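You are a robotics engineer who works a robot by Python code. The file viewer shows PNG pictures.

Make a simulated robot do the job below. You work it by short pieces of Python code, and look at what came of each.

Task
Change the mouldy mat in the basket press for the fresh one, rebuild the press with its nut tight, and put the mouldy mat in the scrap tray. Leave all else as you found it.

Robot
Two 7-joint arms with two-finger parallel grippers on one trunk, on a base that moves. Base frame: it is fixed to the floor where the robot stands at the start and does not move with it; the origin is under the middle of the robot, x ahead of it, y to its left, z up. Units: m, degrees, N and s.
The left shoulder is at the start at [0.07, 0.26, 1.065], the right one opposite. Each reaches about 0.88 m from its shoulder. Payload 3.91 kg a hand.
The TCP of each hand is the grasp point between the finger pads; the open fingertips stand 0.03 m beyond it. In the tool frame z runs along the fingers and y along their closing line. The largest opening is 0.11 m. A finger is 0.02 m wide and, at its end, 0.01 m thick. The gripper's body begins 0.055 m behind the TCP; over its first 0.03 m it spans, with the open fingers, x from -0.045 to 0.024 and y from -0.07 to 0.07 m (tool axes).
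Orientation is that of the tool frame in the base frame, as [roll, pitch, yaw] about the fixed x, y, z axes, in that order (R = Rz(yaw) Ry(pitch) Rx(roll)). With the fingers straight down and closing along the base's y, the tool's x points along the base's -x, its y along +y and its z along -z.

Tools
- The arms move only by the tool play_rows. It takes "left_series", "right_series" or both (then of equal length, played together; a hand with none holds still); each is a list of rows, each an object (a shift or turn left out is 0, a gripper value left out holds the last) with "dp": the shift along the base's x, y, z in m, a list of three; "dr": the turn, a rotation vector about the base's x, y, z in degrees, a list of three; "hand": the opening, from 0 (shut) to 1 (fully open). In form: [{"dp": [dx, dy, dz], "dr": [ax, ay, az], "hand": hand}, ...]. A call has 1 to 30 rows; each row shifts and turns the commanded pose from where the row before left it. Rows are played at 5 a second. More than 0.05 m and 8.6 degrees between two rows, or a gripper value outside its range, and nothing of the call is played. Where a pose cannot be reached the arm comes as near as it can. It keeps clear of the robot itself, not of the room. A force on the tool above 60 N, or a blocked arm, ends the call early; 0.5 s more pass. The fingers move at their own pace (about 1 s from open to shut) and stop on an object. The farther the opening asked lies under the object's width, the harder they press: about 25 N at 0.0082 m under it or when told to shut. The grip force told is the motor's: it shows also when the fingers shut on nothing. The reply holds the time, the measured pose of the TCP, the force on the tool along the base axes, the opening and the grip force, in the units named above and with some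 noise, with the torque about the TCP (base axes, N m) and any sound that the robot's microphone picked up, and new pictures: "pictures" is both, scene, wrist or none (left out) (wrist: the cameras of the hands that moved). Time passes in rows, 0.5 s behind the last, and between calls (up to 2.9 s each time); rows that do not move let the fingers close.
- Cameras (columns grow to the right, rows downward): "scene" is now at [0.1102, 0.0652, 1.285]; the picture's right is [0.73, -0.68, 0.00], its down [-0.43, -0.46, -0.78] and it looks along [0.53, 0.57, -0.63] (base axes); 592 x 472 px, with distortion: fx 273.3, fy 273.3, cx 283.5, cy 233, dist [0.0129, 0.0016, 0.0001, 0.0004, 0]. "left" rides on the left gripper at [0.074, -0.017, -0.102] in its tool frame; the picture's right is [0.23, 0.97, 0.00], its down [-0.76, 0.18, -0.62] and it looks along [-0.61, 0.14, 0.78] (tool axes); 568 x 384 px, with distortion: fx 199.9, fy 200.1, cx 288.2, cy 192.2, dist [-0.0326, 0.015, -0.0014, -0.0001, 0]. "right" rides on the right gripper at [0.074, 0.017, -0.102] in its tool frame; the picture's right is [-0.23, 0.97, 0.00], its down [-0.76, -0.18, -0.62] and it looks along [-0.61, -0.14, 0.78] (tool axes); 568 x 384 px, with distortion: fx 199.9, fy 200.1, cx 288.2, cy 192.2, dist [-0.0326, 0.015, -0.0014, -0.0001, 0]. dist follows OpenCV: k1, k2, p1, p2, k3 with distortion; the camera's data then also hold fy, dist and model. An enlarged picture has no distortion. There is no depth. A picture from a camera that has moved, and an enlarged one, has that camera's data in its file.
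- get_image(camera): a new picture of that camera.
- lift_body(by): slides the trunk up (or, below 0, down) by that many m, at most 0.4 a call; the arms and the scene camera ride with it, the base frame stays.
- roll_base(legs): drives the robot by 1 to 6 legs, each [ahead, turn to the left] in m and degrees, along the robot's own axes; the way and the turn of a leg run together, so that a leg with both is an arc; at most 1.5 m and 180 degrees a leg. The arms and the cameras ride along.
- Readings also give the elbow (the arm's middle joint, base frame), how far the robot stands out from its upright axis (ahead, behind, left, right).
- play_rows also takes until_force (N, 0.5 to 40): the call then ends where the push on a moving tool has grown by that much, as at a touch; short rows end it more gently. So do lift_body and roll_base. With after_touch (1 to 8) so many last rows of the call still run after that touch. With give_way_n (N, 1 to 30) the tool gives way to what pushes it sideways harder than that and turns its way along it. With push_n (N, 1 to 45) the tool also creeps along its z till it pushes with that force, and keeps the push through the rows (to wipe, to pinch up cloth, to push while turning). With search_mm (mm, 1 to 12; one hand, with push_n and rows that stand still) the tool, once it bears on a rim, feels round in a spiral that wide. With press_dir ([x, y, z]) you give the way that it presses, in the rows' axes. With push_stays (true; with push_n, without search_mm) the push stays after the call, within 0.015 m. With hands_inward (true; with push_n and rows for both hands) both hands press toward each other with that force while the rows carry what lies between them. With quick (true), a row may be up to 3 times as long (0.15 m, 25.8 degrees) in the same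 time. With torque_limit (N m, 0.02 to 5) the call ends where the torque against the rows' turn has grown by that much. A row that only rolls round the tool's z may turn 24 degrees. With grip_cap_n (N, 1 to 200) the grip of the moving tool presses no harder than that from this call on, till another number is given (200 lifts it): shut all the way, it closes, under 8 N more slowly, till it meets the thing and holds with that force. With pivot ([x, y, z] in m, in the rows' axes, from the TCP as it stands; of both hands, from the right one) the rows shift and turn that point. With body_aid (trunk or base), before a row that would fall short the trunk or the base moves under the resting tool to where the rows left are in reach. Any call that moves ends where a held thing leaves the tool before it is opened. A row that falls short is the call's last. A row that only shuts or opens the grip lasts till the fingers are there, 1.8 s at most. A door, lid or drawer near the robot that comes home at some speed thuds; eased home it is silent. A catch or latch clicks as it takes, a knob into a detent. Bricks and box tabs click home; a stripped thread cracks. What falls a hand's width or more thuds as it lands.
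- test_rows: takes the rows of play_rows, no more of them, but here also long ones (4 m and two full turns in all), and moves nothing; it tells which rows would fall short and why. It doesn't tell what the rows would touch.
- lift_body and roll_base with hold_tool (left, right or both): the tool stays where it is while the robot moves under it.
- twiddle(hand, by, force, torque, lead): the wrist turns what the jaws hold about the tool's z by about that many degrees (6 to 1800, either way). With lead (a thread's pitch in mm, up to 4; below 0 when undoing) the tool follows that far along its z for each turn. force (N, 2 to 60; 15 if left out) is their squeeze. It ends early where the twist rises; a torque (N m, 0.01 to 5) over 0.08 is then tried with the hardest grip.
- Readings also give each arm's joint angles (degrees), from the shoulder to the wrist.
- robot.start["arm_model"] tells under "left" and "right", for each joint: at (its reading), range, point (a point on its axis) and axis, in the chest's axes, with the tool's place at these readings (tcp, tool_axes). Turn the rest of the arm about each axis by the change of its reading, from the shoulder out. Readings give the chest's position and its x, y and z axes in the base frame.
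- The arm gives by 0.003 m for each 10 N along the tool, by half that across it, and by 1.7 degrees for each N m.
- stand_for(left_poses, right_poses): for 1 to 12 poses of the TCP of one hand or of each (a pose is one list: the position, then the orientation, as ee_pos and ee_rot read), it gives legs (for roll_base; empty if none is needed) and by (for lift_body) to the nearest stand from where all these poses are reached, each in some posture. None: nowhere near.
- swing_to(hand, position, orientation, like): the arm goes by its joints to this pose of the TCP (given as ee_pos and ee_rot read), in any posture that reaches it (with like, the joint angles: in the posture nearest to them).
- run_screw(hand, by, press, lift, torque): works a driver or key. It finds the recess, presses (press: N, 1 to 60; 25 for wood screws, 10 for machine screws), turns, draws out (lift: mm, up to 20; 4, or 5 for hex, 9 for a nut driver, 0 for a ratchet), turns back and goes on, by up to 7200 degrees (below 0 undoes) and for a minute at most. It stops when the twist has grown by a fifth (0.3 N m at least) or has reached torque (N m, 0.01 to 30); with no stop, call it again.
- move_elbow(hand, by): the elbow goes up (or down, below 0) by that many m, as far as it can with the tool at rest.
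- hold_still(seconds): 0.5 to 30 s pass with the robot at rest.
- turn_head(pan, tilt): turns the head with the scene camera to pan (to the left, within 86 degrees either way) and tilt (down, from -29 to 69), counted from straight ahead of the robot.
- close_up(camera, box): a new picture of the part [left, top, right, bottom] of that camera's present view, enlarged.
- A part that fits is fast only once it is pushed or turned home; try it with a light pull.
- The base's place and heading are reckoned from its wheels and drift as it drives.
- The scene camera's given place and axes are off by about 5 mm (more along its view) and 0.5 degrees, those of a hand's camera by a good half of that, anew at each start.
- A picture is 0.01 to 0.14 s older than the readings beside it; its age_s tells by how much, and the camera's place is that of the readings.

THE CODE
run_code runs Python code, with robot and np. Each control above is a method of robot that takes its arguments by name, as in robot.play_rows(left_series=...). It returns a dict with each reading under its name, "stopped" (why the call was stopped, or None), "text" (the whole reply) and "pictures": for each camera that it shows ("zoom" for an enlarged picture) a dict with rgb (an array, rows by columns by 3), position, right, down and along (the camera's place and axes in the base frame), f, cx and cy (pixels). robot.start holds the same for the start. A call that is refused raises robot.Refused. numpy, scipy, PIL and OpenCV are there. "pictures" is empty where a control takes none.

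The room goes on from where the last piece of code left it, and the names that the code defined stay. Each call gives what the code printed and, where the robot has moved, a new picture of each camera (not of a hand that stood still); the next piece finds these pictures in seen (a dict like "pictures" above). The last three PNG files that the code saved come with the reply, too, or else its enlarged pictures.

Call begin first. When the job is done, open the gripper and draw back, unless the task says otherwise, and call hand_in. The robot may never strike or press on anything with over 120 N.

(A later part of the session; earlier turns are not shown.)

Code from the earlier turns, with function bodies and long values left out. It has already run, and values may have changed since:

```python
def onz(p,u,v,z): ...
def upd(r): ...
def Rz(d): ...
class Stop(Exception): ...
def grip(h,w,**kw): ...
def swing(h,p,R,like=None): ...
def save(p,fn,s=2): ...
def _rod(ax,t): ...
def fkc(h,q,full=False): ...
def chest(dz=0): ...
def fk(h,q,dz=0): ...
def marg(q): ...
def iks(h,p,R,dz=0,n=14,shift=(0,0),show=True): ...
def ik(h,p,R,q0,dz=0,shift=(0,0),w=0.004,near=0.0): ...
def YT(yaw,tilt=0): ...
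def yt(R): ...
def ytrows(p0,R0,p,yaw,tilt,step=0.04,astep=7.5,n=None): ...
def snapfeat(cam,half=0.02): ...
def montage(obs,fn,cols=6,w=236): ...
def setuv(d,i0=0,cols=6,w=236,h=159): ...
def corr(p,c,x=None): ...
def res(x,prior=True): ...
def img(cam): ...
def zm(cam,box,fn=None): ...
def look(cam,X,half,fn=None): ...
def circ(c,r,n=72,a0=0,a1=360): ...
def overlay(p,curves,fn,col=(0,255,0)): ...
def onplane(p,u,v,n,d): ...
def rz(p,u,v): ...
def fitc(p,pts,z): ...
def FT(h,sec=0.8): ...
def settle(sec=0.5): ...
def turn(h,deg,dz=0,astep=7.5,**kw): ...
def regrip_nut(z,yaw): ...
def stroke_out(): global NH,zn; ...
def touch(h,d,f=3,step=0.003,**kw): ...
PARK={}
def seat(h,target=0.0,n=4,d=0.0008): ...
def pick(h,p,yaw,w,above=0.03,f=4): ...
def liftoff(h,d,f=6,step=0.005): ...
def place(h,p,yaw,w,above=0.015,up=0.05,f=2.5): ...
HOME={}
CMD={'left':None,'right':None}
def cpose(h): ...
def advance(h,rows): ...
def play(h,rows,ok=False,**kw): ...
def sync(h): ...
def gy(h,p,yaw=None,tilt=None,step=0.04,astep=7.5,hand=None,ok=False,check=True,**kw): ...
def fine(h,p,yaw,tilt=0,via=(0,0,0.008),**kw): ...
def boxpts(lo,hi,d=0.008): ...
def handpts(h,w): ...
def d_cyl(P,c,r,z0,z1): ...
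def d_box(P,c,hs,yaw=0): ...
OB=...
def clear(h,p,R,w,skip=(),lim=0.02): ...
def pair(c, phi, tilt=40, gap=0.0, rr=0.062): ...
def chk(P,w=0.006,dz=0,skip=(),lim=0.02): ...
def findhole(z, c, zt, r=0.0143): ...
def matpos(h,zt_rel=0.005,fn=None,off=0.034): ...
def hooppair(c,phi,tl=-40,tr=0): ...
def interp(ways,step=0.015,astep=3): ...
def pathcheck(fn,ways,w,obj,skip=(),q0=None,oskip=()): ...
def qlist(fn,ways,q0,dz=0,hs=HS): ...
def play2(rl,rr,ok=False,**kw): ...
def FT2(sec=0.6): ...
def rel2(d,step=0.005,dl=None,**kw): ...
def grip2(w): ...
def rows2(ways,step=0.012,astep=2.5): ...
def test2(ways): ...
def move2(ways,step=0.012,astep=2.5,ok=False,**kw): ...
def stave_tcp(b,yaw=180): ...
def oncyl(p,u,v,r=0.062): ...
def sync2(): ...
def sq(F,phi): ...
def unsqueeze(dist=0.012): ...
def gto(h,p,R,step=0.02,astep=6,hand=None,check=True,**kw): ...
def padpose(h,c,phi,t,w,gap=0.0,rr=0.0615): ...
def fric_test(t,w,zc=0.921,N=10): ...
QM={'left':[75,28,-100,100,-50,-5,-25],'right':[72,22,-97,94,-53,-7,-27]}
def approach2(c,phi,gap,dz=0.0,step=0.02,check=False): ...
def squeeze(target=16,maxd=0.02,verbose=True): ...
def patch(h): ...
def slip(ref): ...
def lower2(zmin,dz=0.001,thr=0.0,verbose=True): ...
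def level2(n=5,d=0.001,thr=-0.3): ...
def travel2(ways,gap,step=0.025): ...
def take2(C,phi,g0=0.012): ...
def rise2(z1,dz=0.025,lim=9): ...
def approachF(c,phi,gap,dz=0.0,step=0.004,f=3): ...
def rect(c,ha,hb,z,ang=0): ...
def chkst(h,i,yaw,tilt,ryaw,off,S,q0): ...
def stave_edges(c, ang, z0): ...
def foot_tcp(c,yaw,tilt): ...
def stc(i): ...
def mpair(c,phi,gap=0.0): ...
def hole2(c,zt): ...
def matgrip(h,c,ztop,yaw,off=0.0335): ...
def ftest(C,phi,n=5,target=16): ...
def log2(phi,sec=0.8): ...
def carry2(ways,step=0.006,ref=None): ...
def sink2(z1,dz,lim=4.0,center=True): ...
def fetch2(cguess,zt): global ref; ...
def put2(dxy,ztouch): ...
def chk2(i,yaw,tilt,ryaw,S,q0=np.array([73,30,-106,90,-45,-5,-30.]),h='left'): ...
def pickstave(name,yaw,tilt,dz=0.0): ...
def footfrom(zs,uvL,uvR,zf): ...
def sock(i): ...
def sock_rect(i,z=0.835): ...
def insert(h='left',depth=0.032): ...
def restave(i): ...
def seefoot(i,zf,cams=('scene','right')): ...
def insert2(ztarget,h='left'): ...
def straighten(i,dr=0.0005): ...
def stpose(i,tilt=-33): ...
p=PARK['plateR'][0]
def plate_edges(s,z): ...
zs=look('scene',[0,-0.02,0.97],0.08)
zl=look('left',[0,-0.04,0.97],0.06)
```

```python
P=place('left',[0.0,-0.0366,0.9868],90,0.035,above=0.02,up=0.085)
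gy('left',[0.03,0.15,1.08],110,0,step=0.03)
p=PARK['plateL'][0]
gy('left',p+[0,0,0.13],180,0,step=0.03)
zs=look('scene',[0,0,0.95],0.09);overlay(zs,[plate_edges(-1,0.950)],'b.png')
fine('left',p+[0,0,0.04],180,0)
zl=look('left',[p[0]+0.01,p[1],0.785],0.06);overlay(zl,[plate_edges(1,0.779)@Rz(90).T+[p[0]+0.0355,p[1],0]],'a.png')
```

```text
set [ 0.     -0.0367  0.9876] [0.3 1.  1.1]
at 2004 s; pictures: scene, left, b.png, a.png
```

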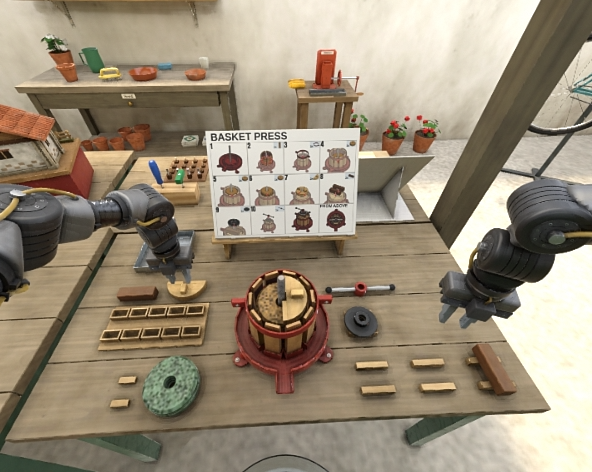

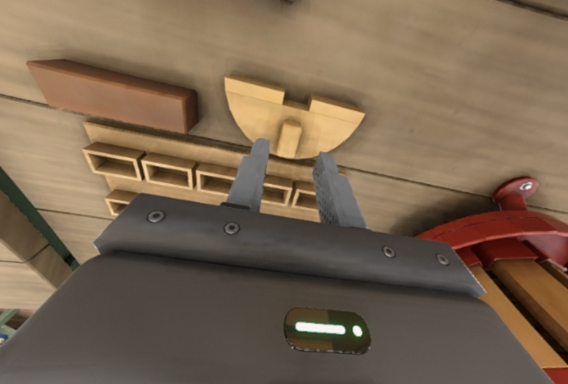

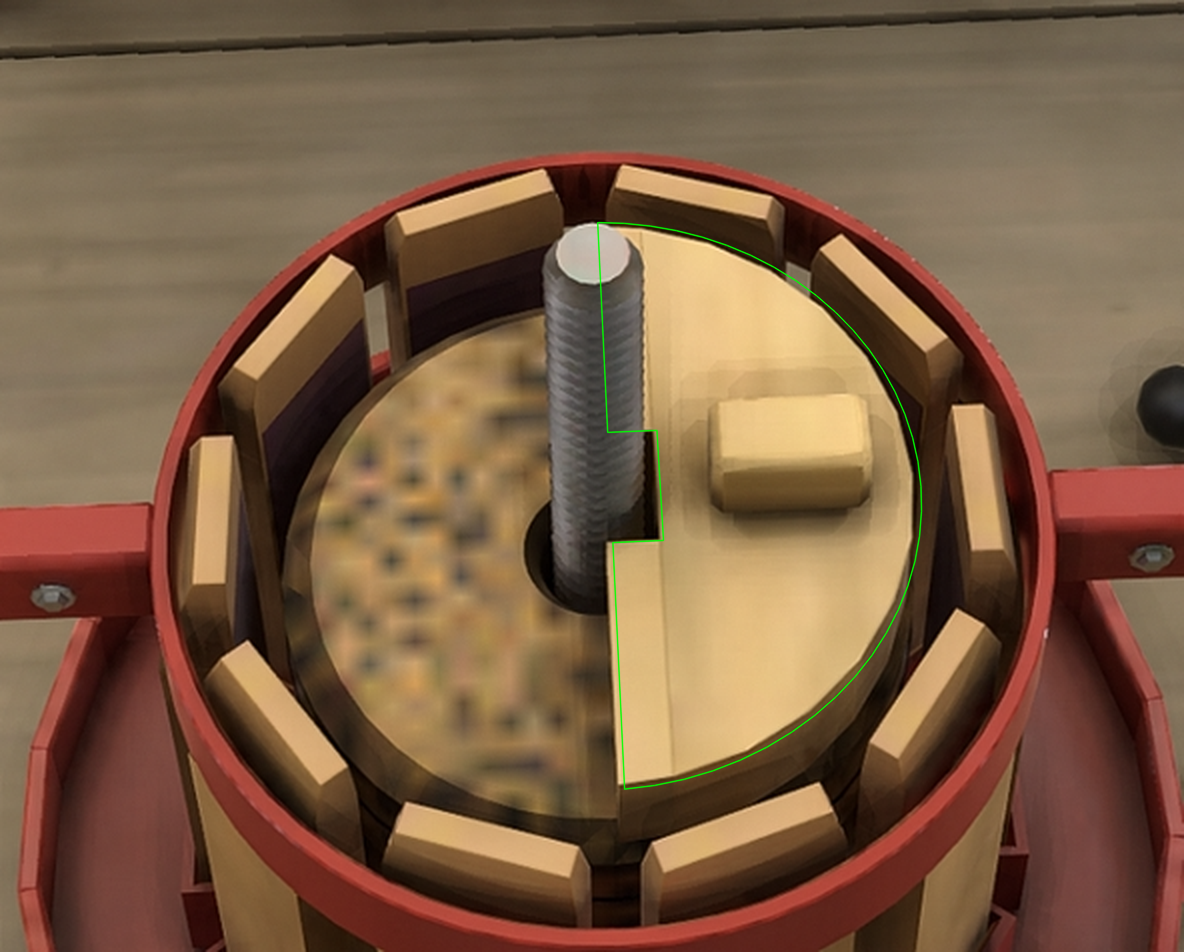

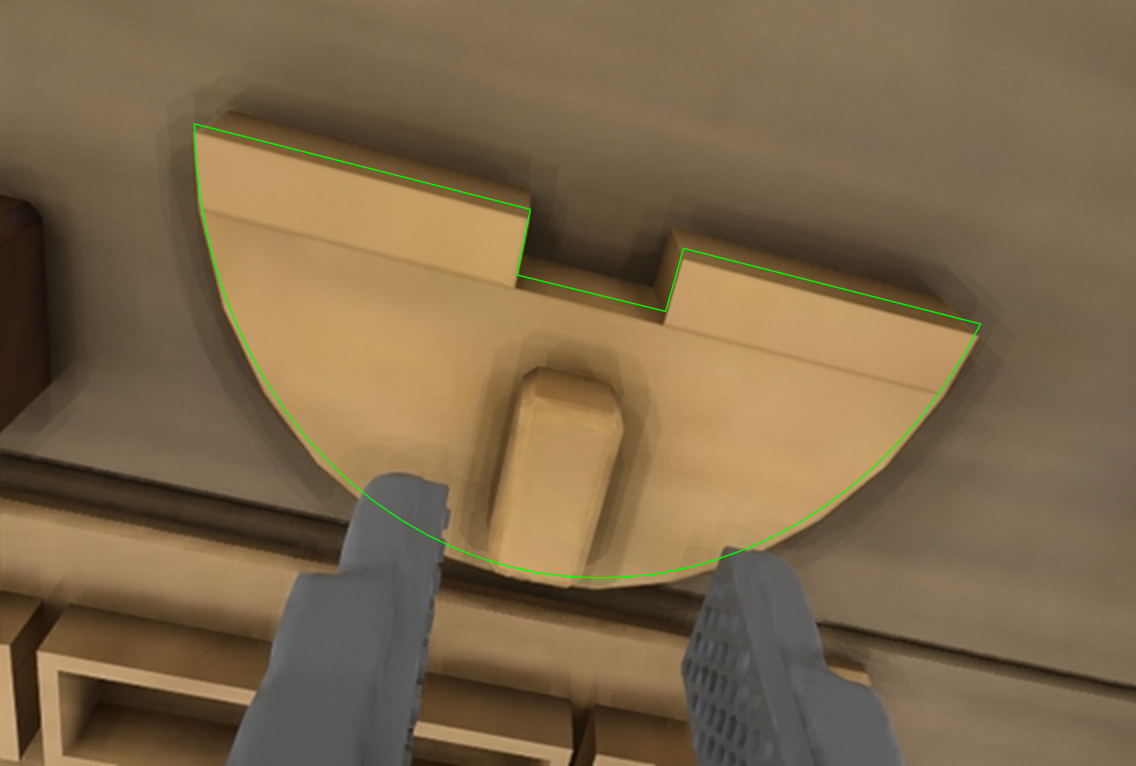

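```python
pick('left',p,180,0.035)
liftoff('left',0.03)
gy('left',[0.12,0.28,0.93],165,0,step=0.025)
gy('left',[0.03,0.17,1.04],100,0,step=0.025)
gy('left',[0.0,0.06,1.04],90,0,step=0.02)
fine('left',[0.0,0.0355,1.018],90,0,via=(0,0.004,0.006));settle()
zs=look('scene',[0,0.02,0.96],0.08);overlay(zs,[plate_edges(1,0.950+0.029)],'b.png')
zl=look('left',[0,0.02,0.97],0.06);overlay(zl,[plate_edges(1,0.950+0.029),plate_edges(-1,0.950)],'a.png')
```

```text
picked [0.1443 0.299  0.8183] open 0.0154 [-0.3  0.3 -0.5] [0.02 0.05 0.01]
lifted [-0.7 -0.4 -0.7] [ 0.03 -0.02 -0.03] 0.0154
at 2023 s; pictures: scene, left, b.png, a.png
```

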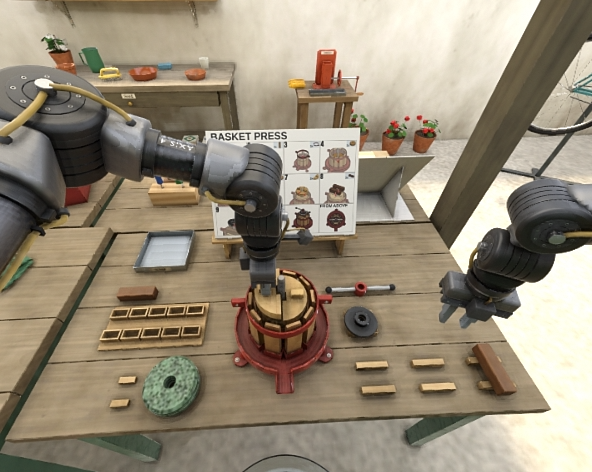

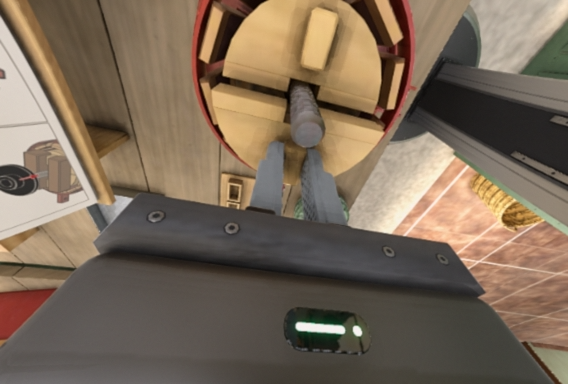

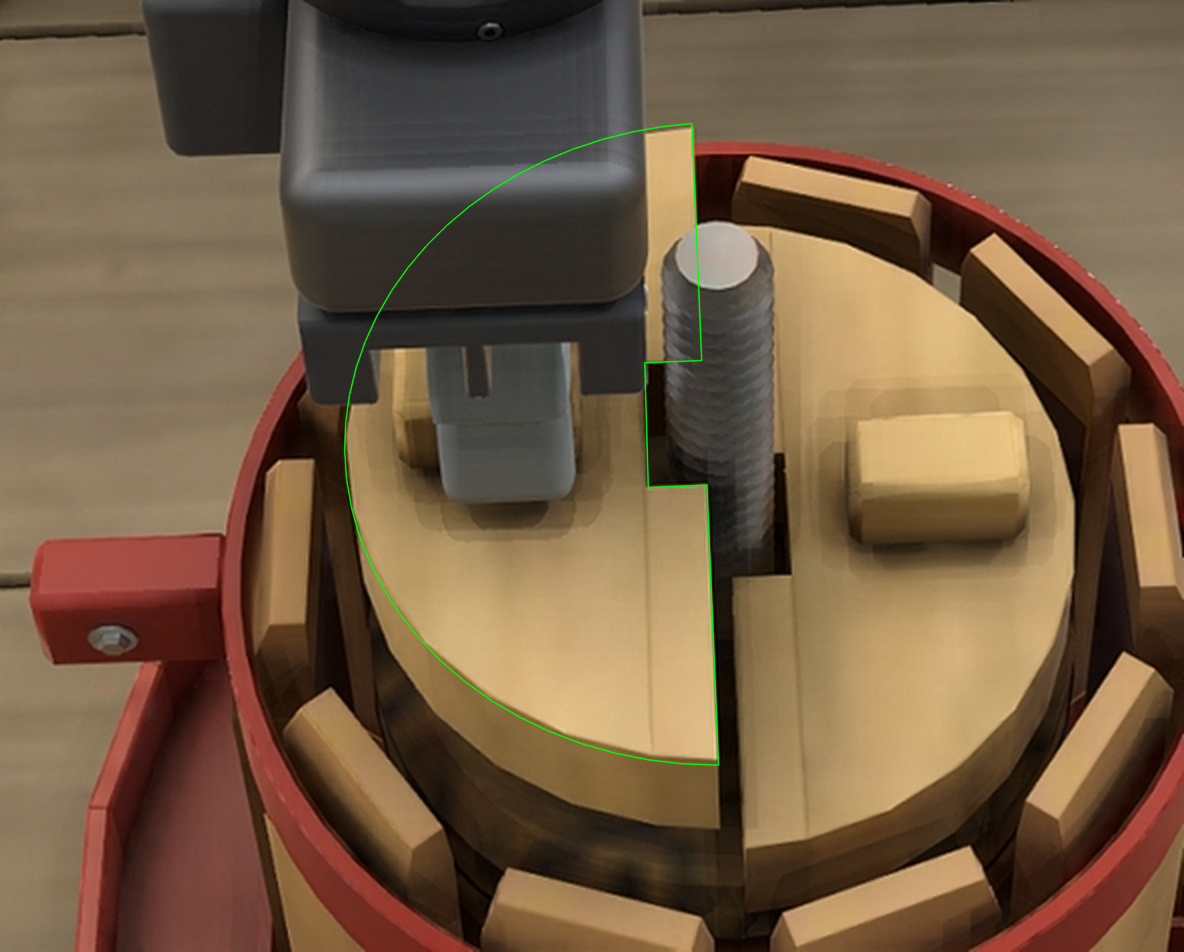

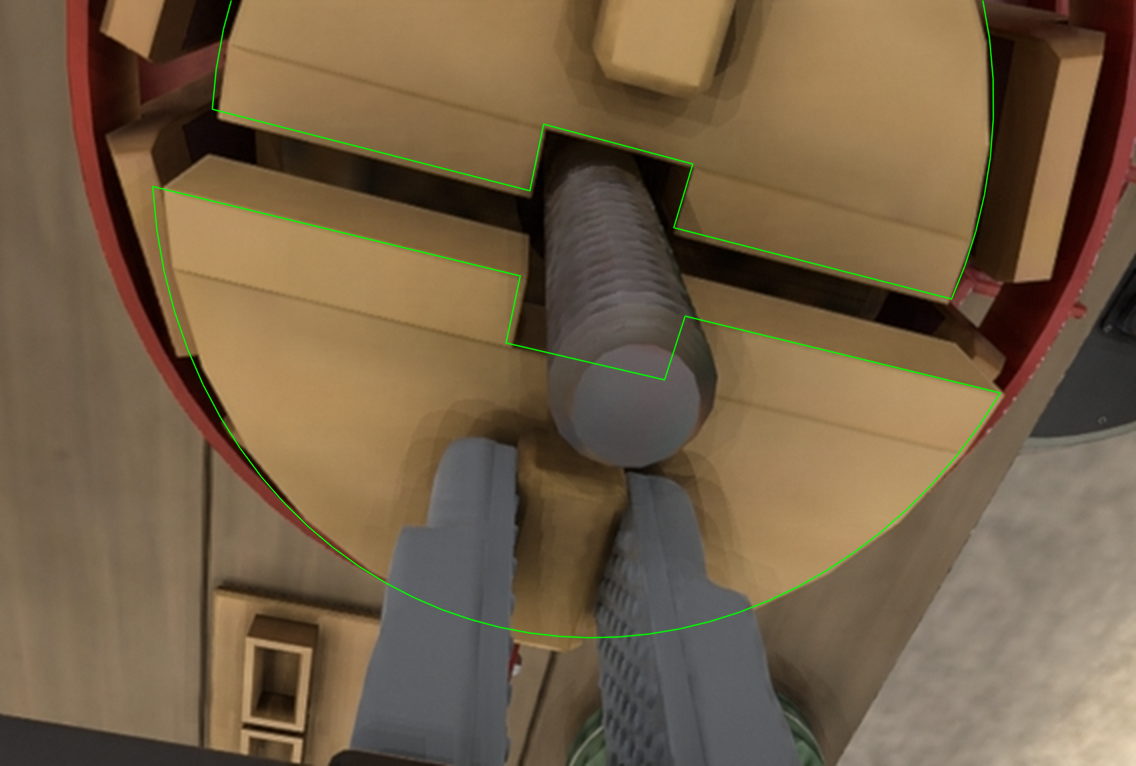

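```python
P=place('left',[0.0002,0.0348,0.989],90,0.035,above=0.016,up=0.07)
gy('left',[0.04,0.20,1.06],90,0,step=0.03)
p=PARK['blockB'][0]
gy('left',p+[0,0,0.13],90,0,step=0.03,hand=0.043)
zs=look('scene',[0,0,0.95],0.09);overlay(zs,[plate_edges(-1,0.950),plate_edges(1,0.950)],'b.png')
fine('left',p+[0,0,0.04],90,0)
zl=look('left',[p[0],p[1]-0.026,0.785],0.07);overlay(zl,[rect([p[0],p[1]-0.026],0.014,0.052,0.791)],'a.png')
```

```text
set [-0.0004  0.0347  0.9877] [-0.2 -0.3  1.5]
at 2040 s; pictures: scene, left, b.png, a.png
```

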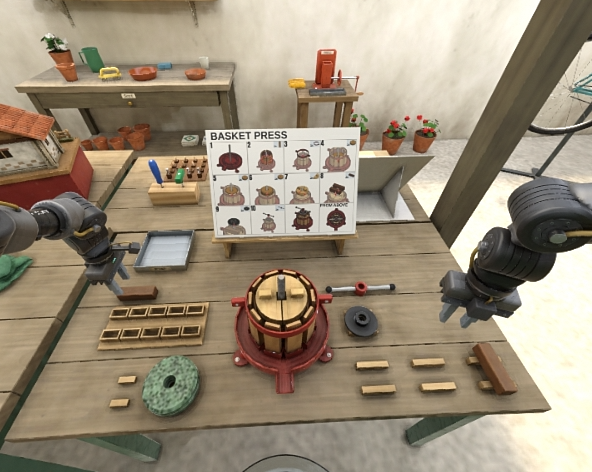

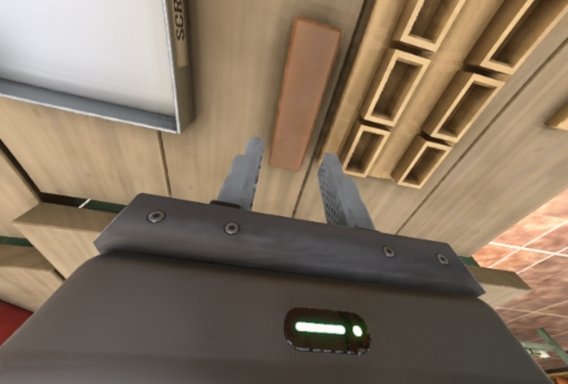

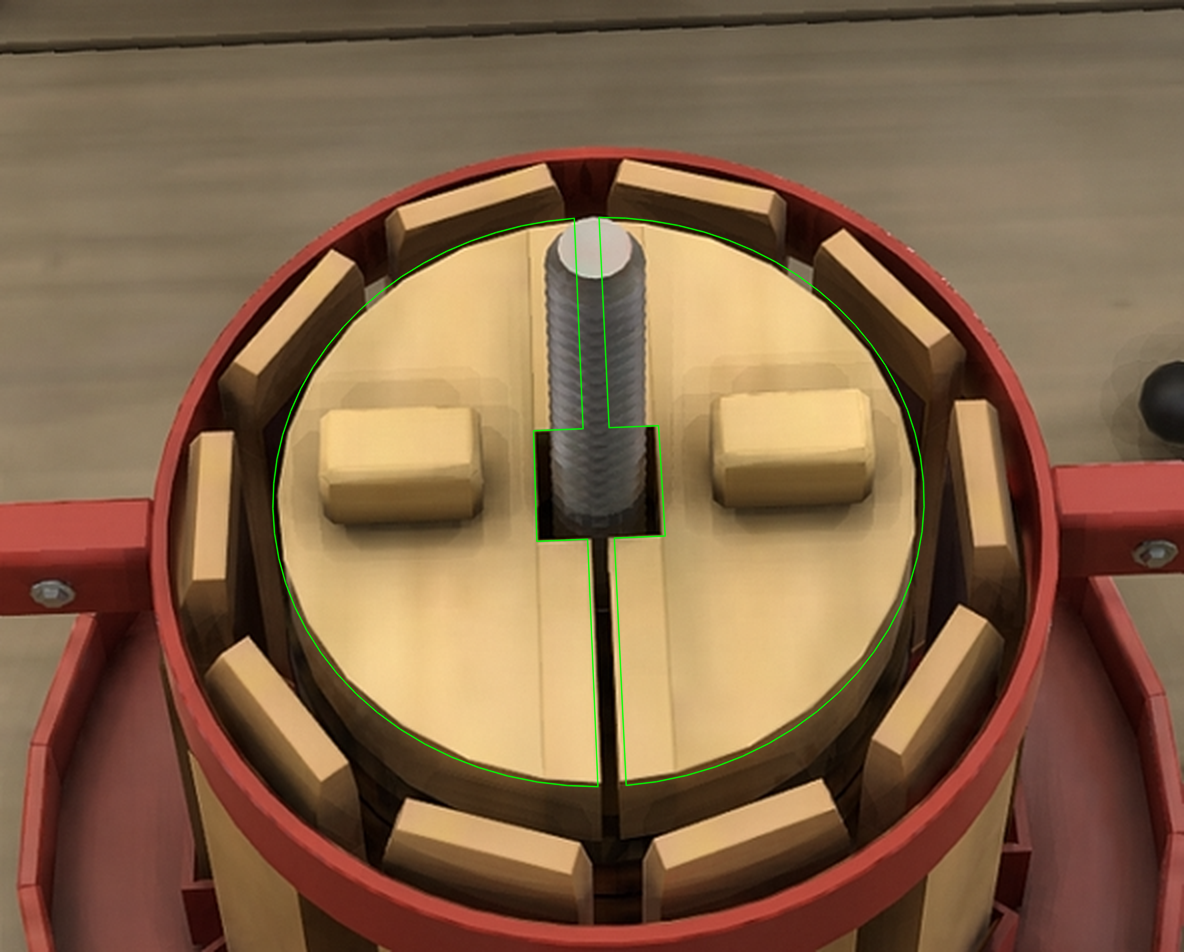

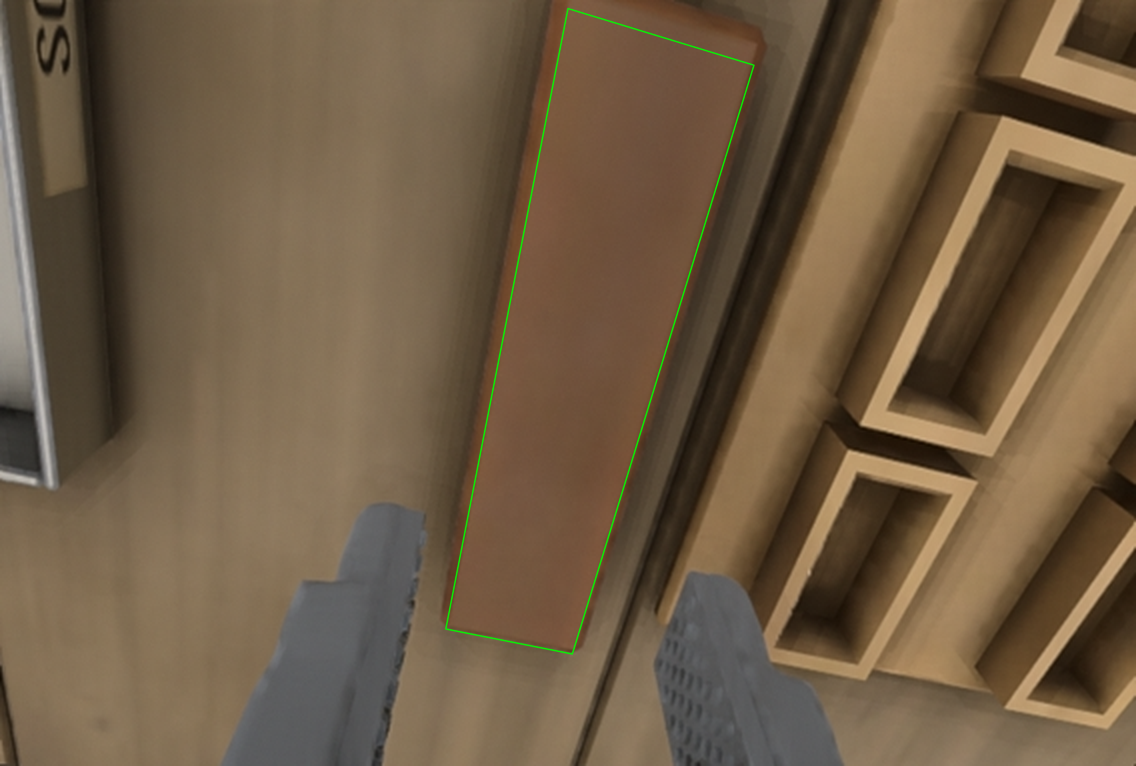

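```python
pick('left',p,90,0.043)
liftoff('left',0.03)
gy('left',[0.11,0.40,0.95],90,0,step=0.025)
gy('left',[0.05,0.20,1.06],90,0,step=0.025)
gy('left',[0.036,0.03,1.06],90,0,step=0.02)
fine('left',[0.0287,0.0268,1.028],90,0,via=(0.003,0,0.008));settle()
zs=look('scene',[0.01,0.0,0.98],0.08);overlay(zs,[rect([0.0285,0],0.014,0.052,1.008)],'b.png')
zl=look('left',[0.02,-0.01,0.99],0.06);overlay(zl,[rect([0.0285,0],0.014,0.052,1.008)],'a.png')
```

```text
picked [0.1393 0.4692 0.8117] open 0.0312 [ 0.2 -0.1  0.2] [ 0.03 -0.01  0.  ]
lifted [ 0.1 -0.7 -0.6] [ 0.01 -0.   -0.01] 0.0314
at 2059 s; pictures: scene, left, b.png, a.png
```

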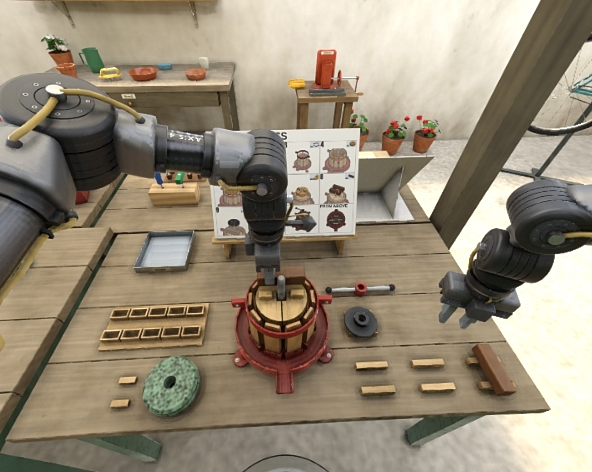

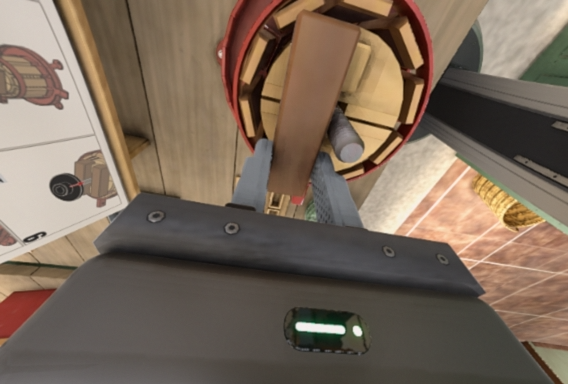

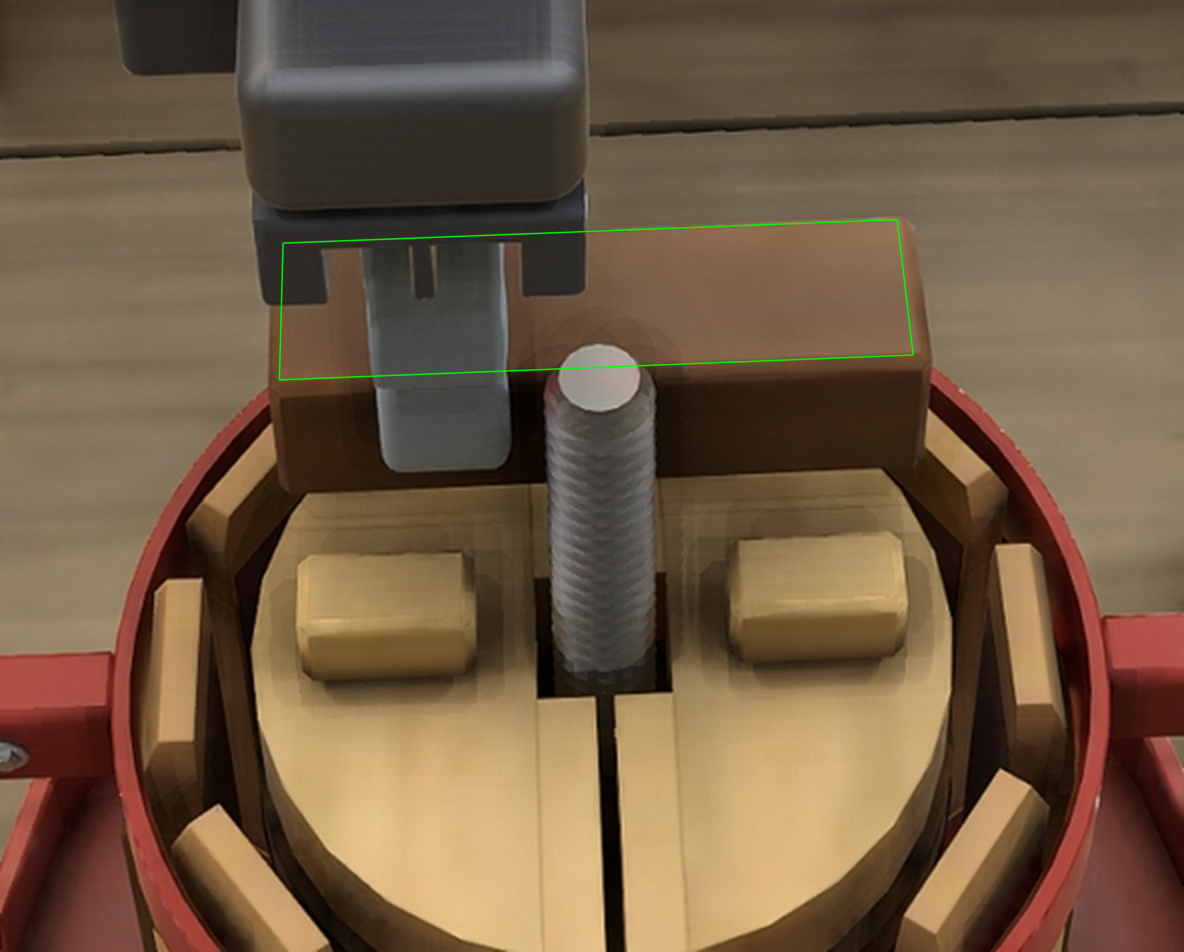

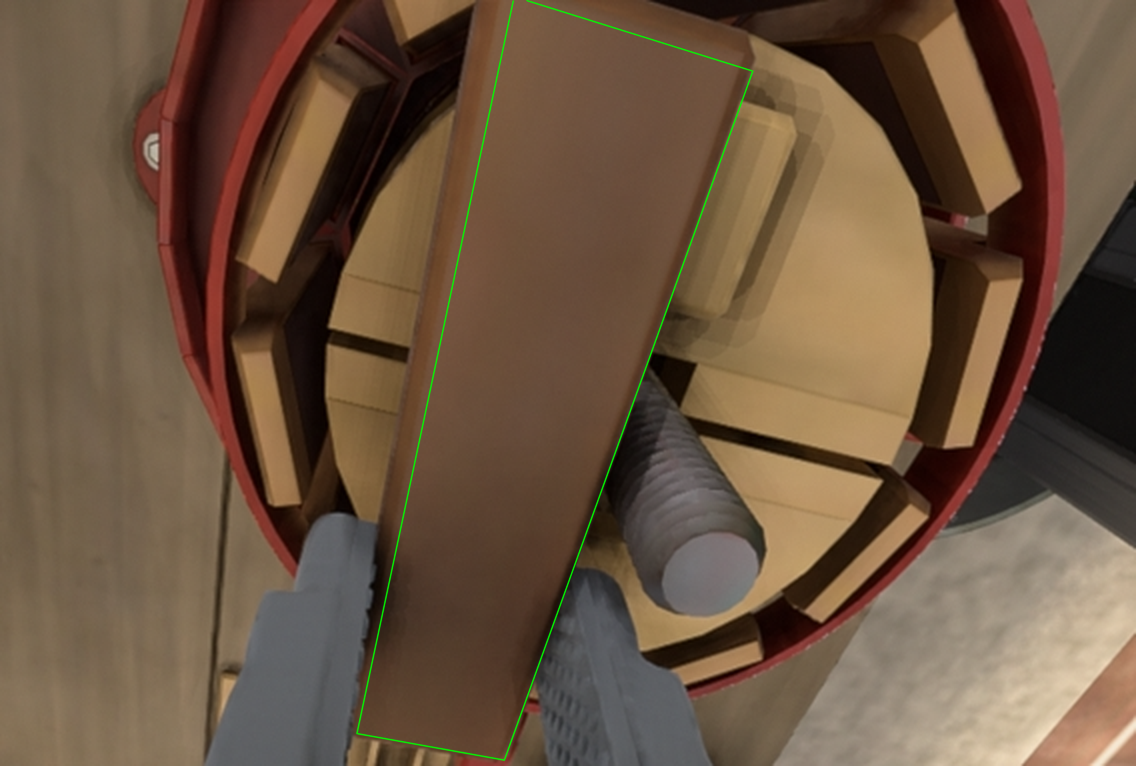

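```python
P=place('left',[0.028,0.0273,1.0025],90,0.043,above=0.014,up=0.07)
gy('left',[0.0,0.28,1.06],110,0,step=0.03)
p=PARK['blockF'][0]
gy('right',p+[0,0,0.12],180,0,step=0.03,hand=0.043)
zs=look('scene',[0,0,0.97],0.09);overlay(zs,[rect([0.0285,0],0.014,0.052,0.982)],'b.png')
fine('right',p+[0,0,0.04],180,0)
zl=look('right',[p[0]+0.029,p[1],0.80],0.07);overlay(zl,[rect([p[0]+0.029,p[1]],0.052,0.014,0.8095)],'a.png')
```

```text
set [0.0279 0.0261 1.0034] [ 0.6  0.1 -0.5]
at 2077 s; pictures: scene, right, left, b.png, a.png
```

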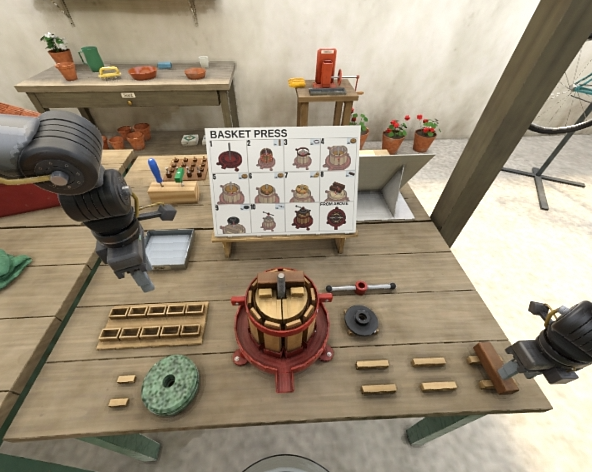

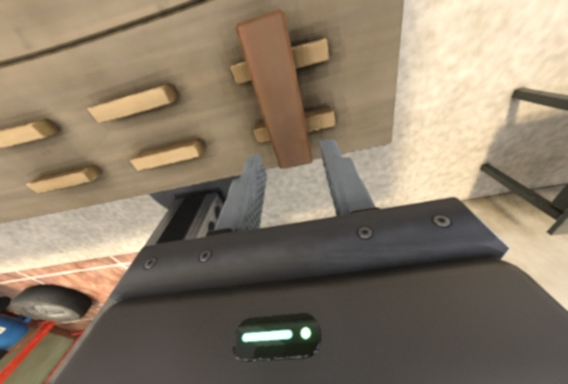

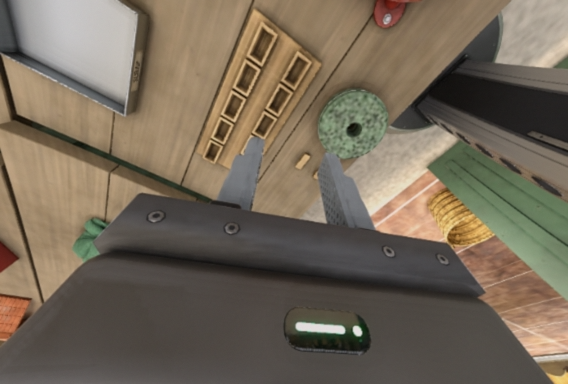

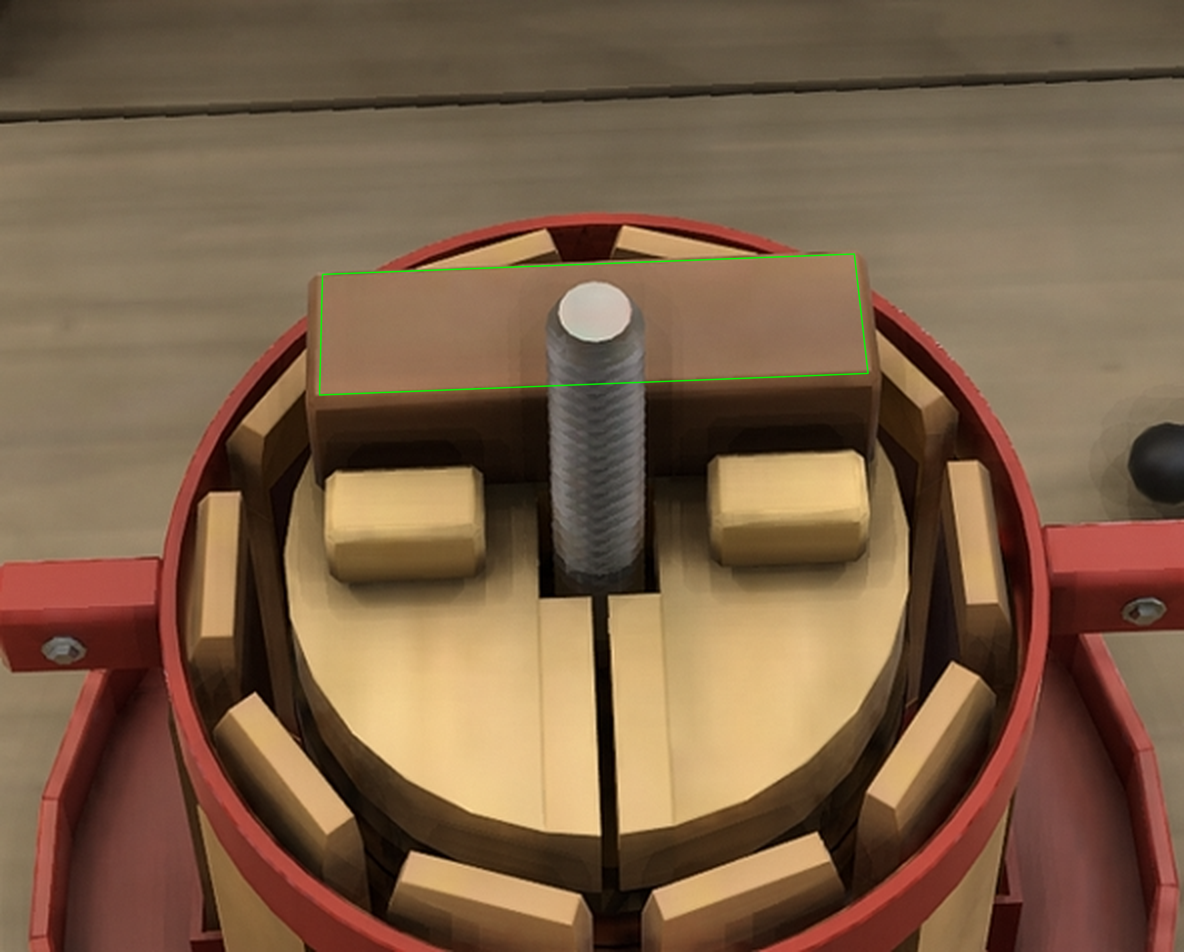

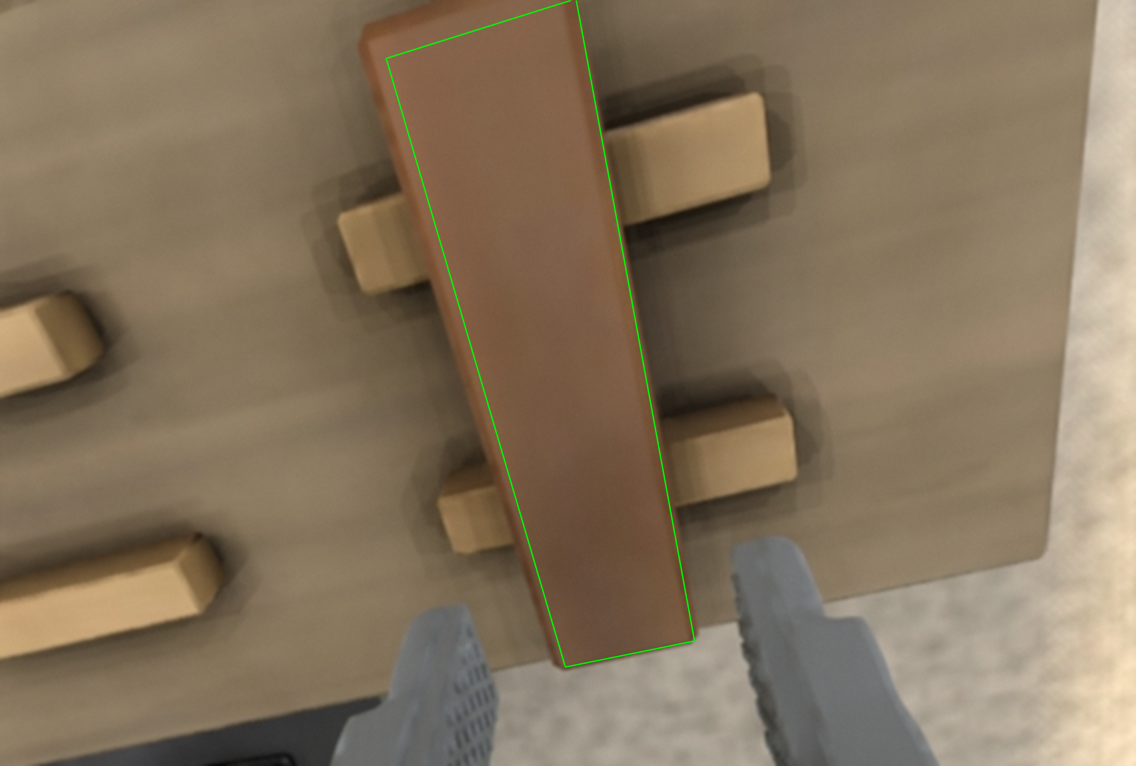

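```python
pick('right',p+[0,0.0005,0],180,0.043)
liftoff('right',0.03)
gy('right',[-0.12,-0.42,0.93],200,0,step=0.025)
gy('right',[-0.05,-0.20,1.06],262,0,step=0.025)
gy('right',[-0.038,-0.03,1.06],270,0,step=0.02)
fine('right',[-0.0283,-0.0292,1.028],270,0,via=(-0.003,0,0.008));settle()
zs=look('scene',[-0.01,0.0,0.98],0.08);overlay(zs,[rect([-0.0285,0],0.014,0.052,1.0065)],'b.png')
zl=look('right',[-0.02,0.01,0.99],0.06);overlay(zl,[rect([-0.0285,0],0.014,0.052,1.0065)],'a.png')
```

```text
picked [-0.1561 -0.5111  0.83  ] open 0.0313 [0.1 0.6 0.7] [ 0.04 -0.    0.01]
lifted [ 0.2  0.  -0.1] [-0.02  0.03 -0.01] 0.0313
at 2097 s; pictures: scene, right, b.png, a.png
```

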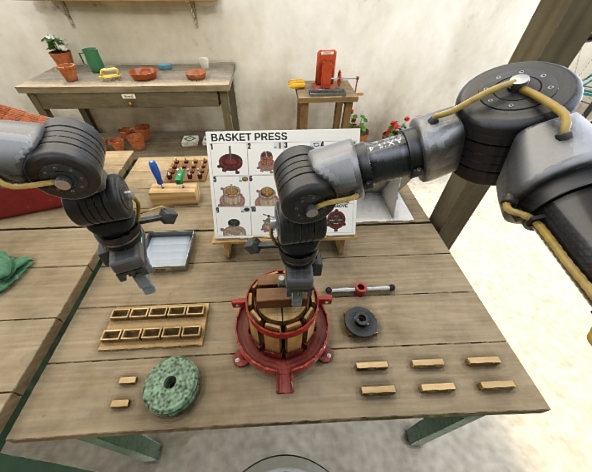

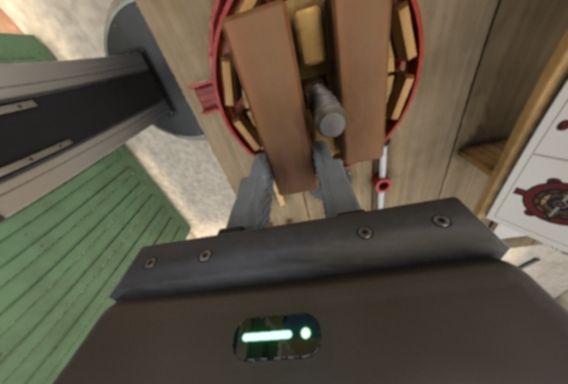

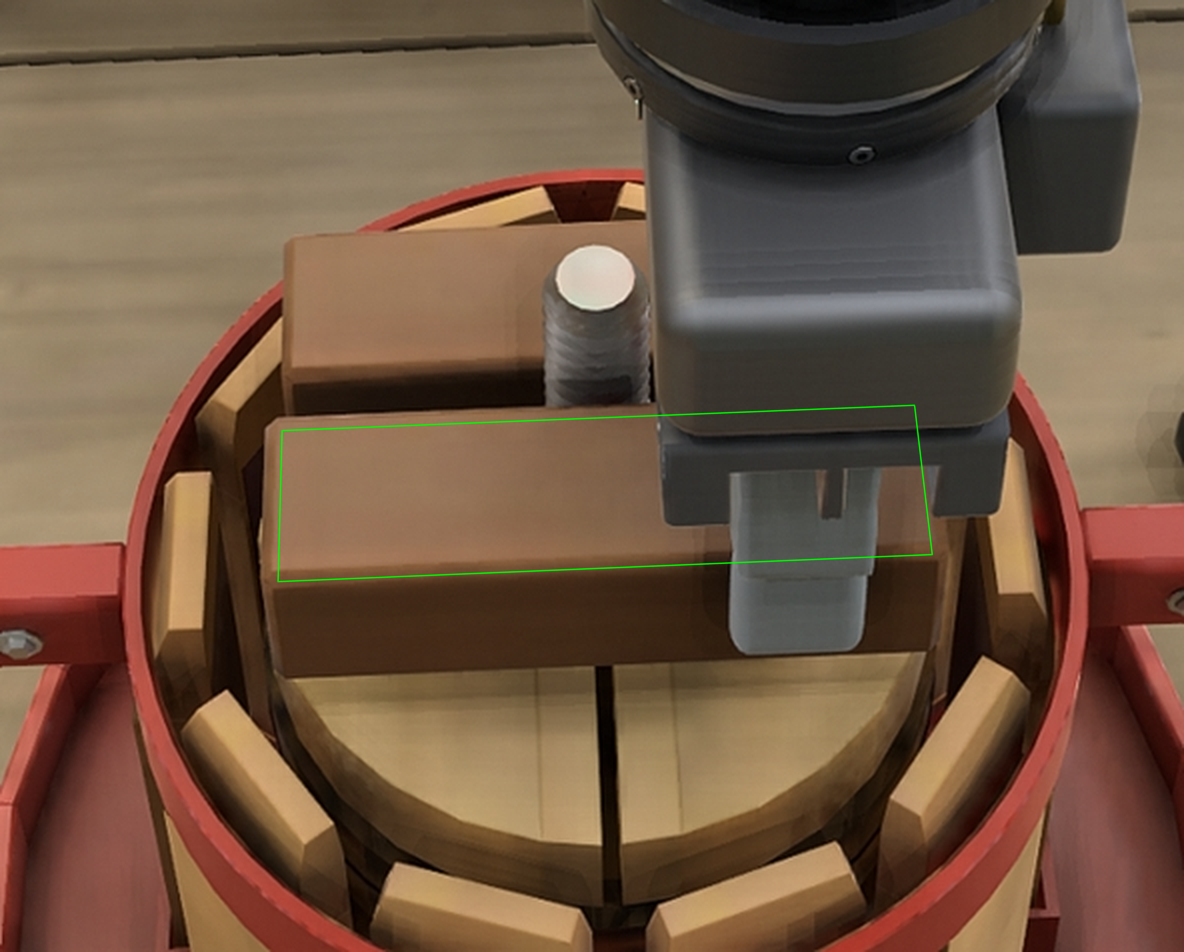

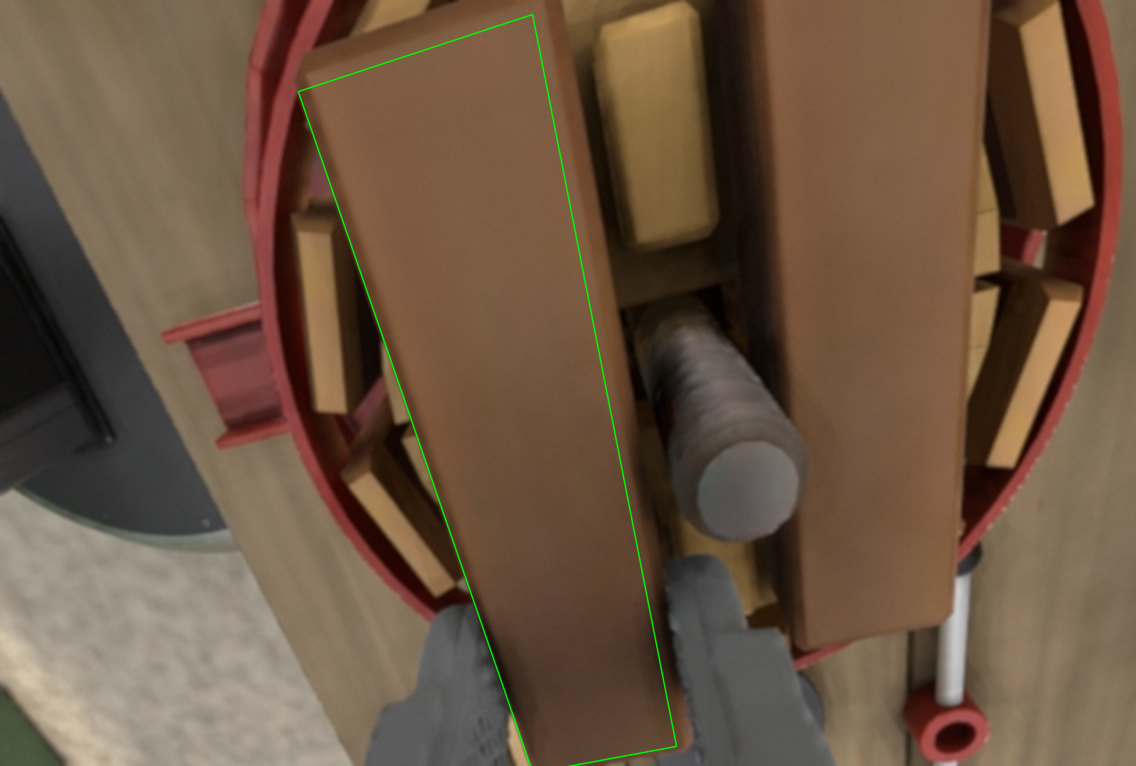

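```python
P=place('right',[-0.0288,-0.0295,1.0038],270,0.043,above=0.014,up=0.07)
gy('right',[0.0,-0.16,1.06],270,0,step=0.03)
p=PARK['washer'][0]
gy('right',[p[0],p[1]-0.03,0.99],270,0,step=0.03,hand=0.058)
print(clear('right',p,YT(270),0.058,skip=('washer',),lim=0.03),clear('right',p+[0,0,0.04],YT(270),0.058,skip=('washer',),lim=0.03))
zs=look('scene',[0,0,0.97],0.09);overlay(zs,[rect([0.0285,0],0.014,0.052,0.982),rect([-0.0285,0],0.014,0.052,0.982)],'b.png')
zl=look('right',[p[0],p[1],0.80],0.06);overlay(zl,[circ([p[0],p[1],0.8033],0.02),circ([p[0],p[1],0.786],0.047)],'a.png')
```

```text
set [-0.0287 -0.0304  1.0014] [-0.2  0.5  1.1]
[(0.001, 'cam', 'hoop'), (0.029, 'fing', 'table')] [(0.001, 'cam', 'hoop')]
at 2109 s; pictures: scene, right, b.png, a.png
```

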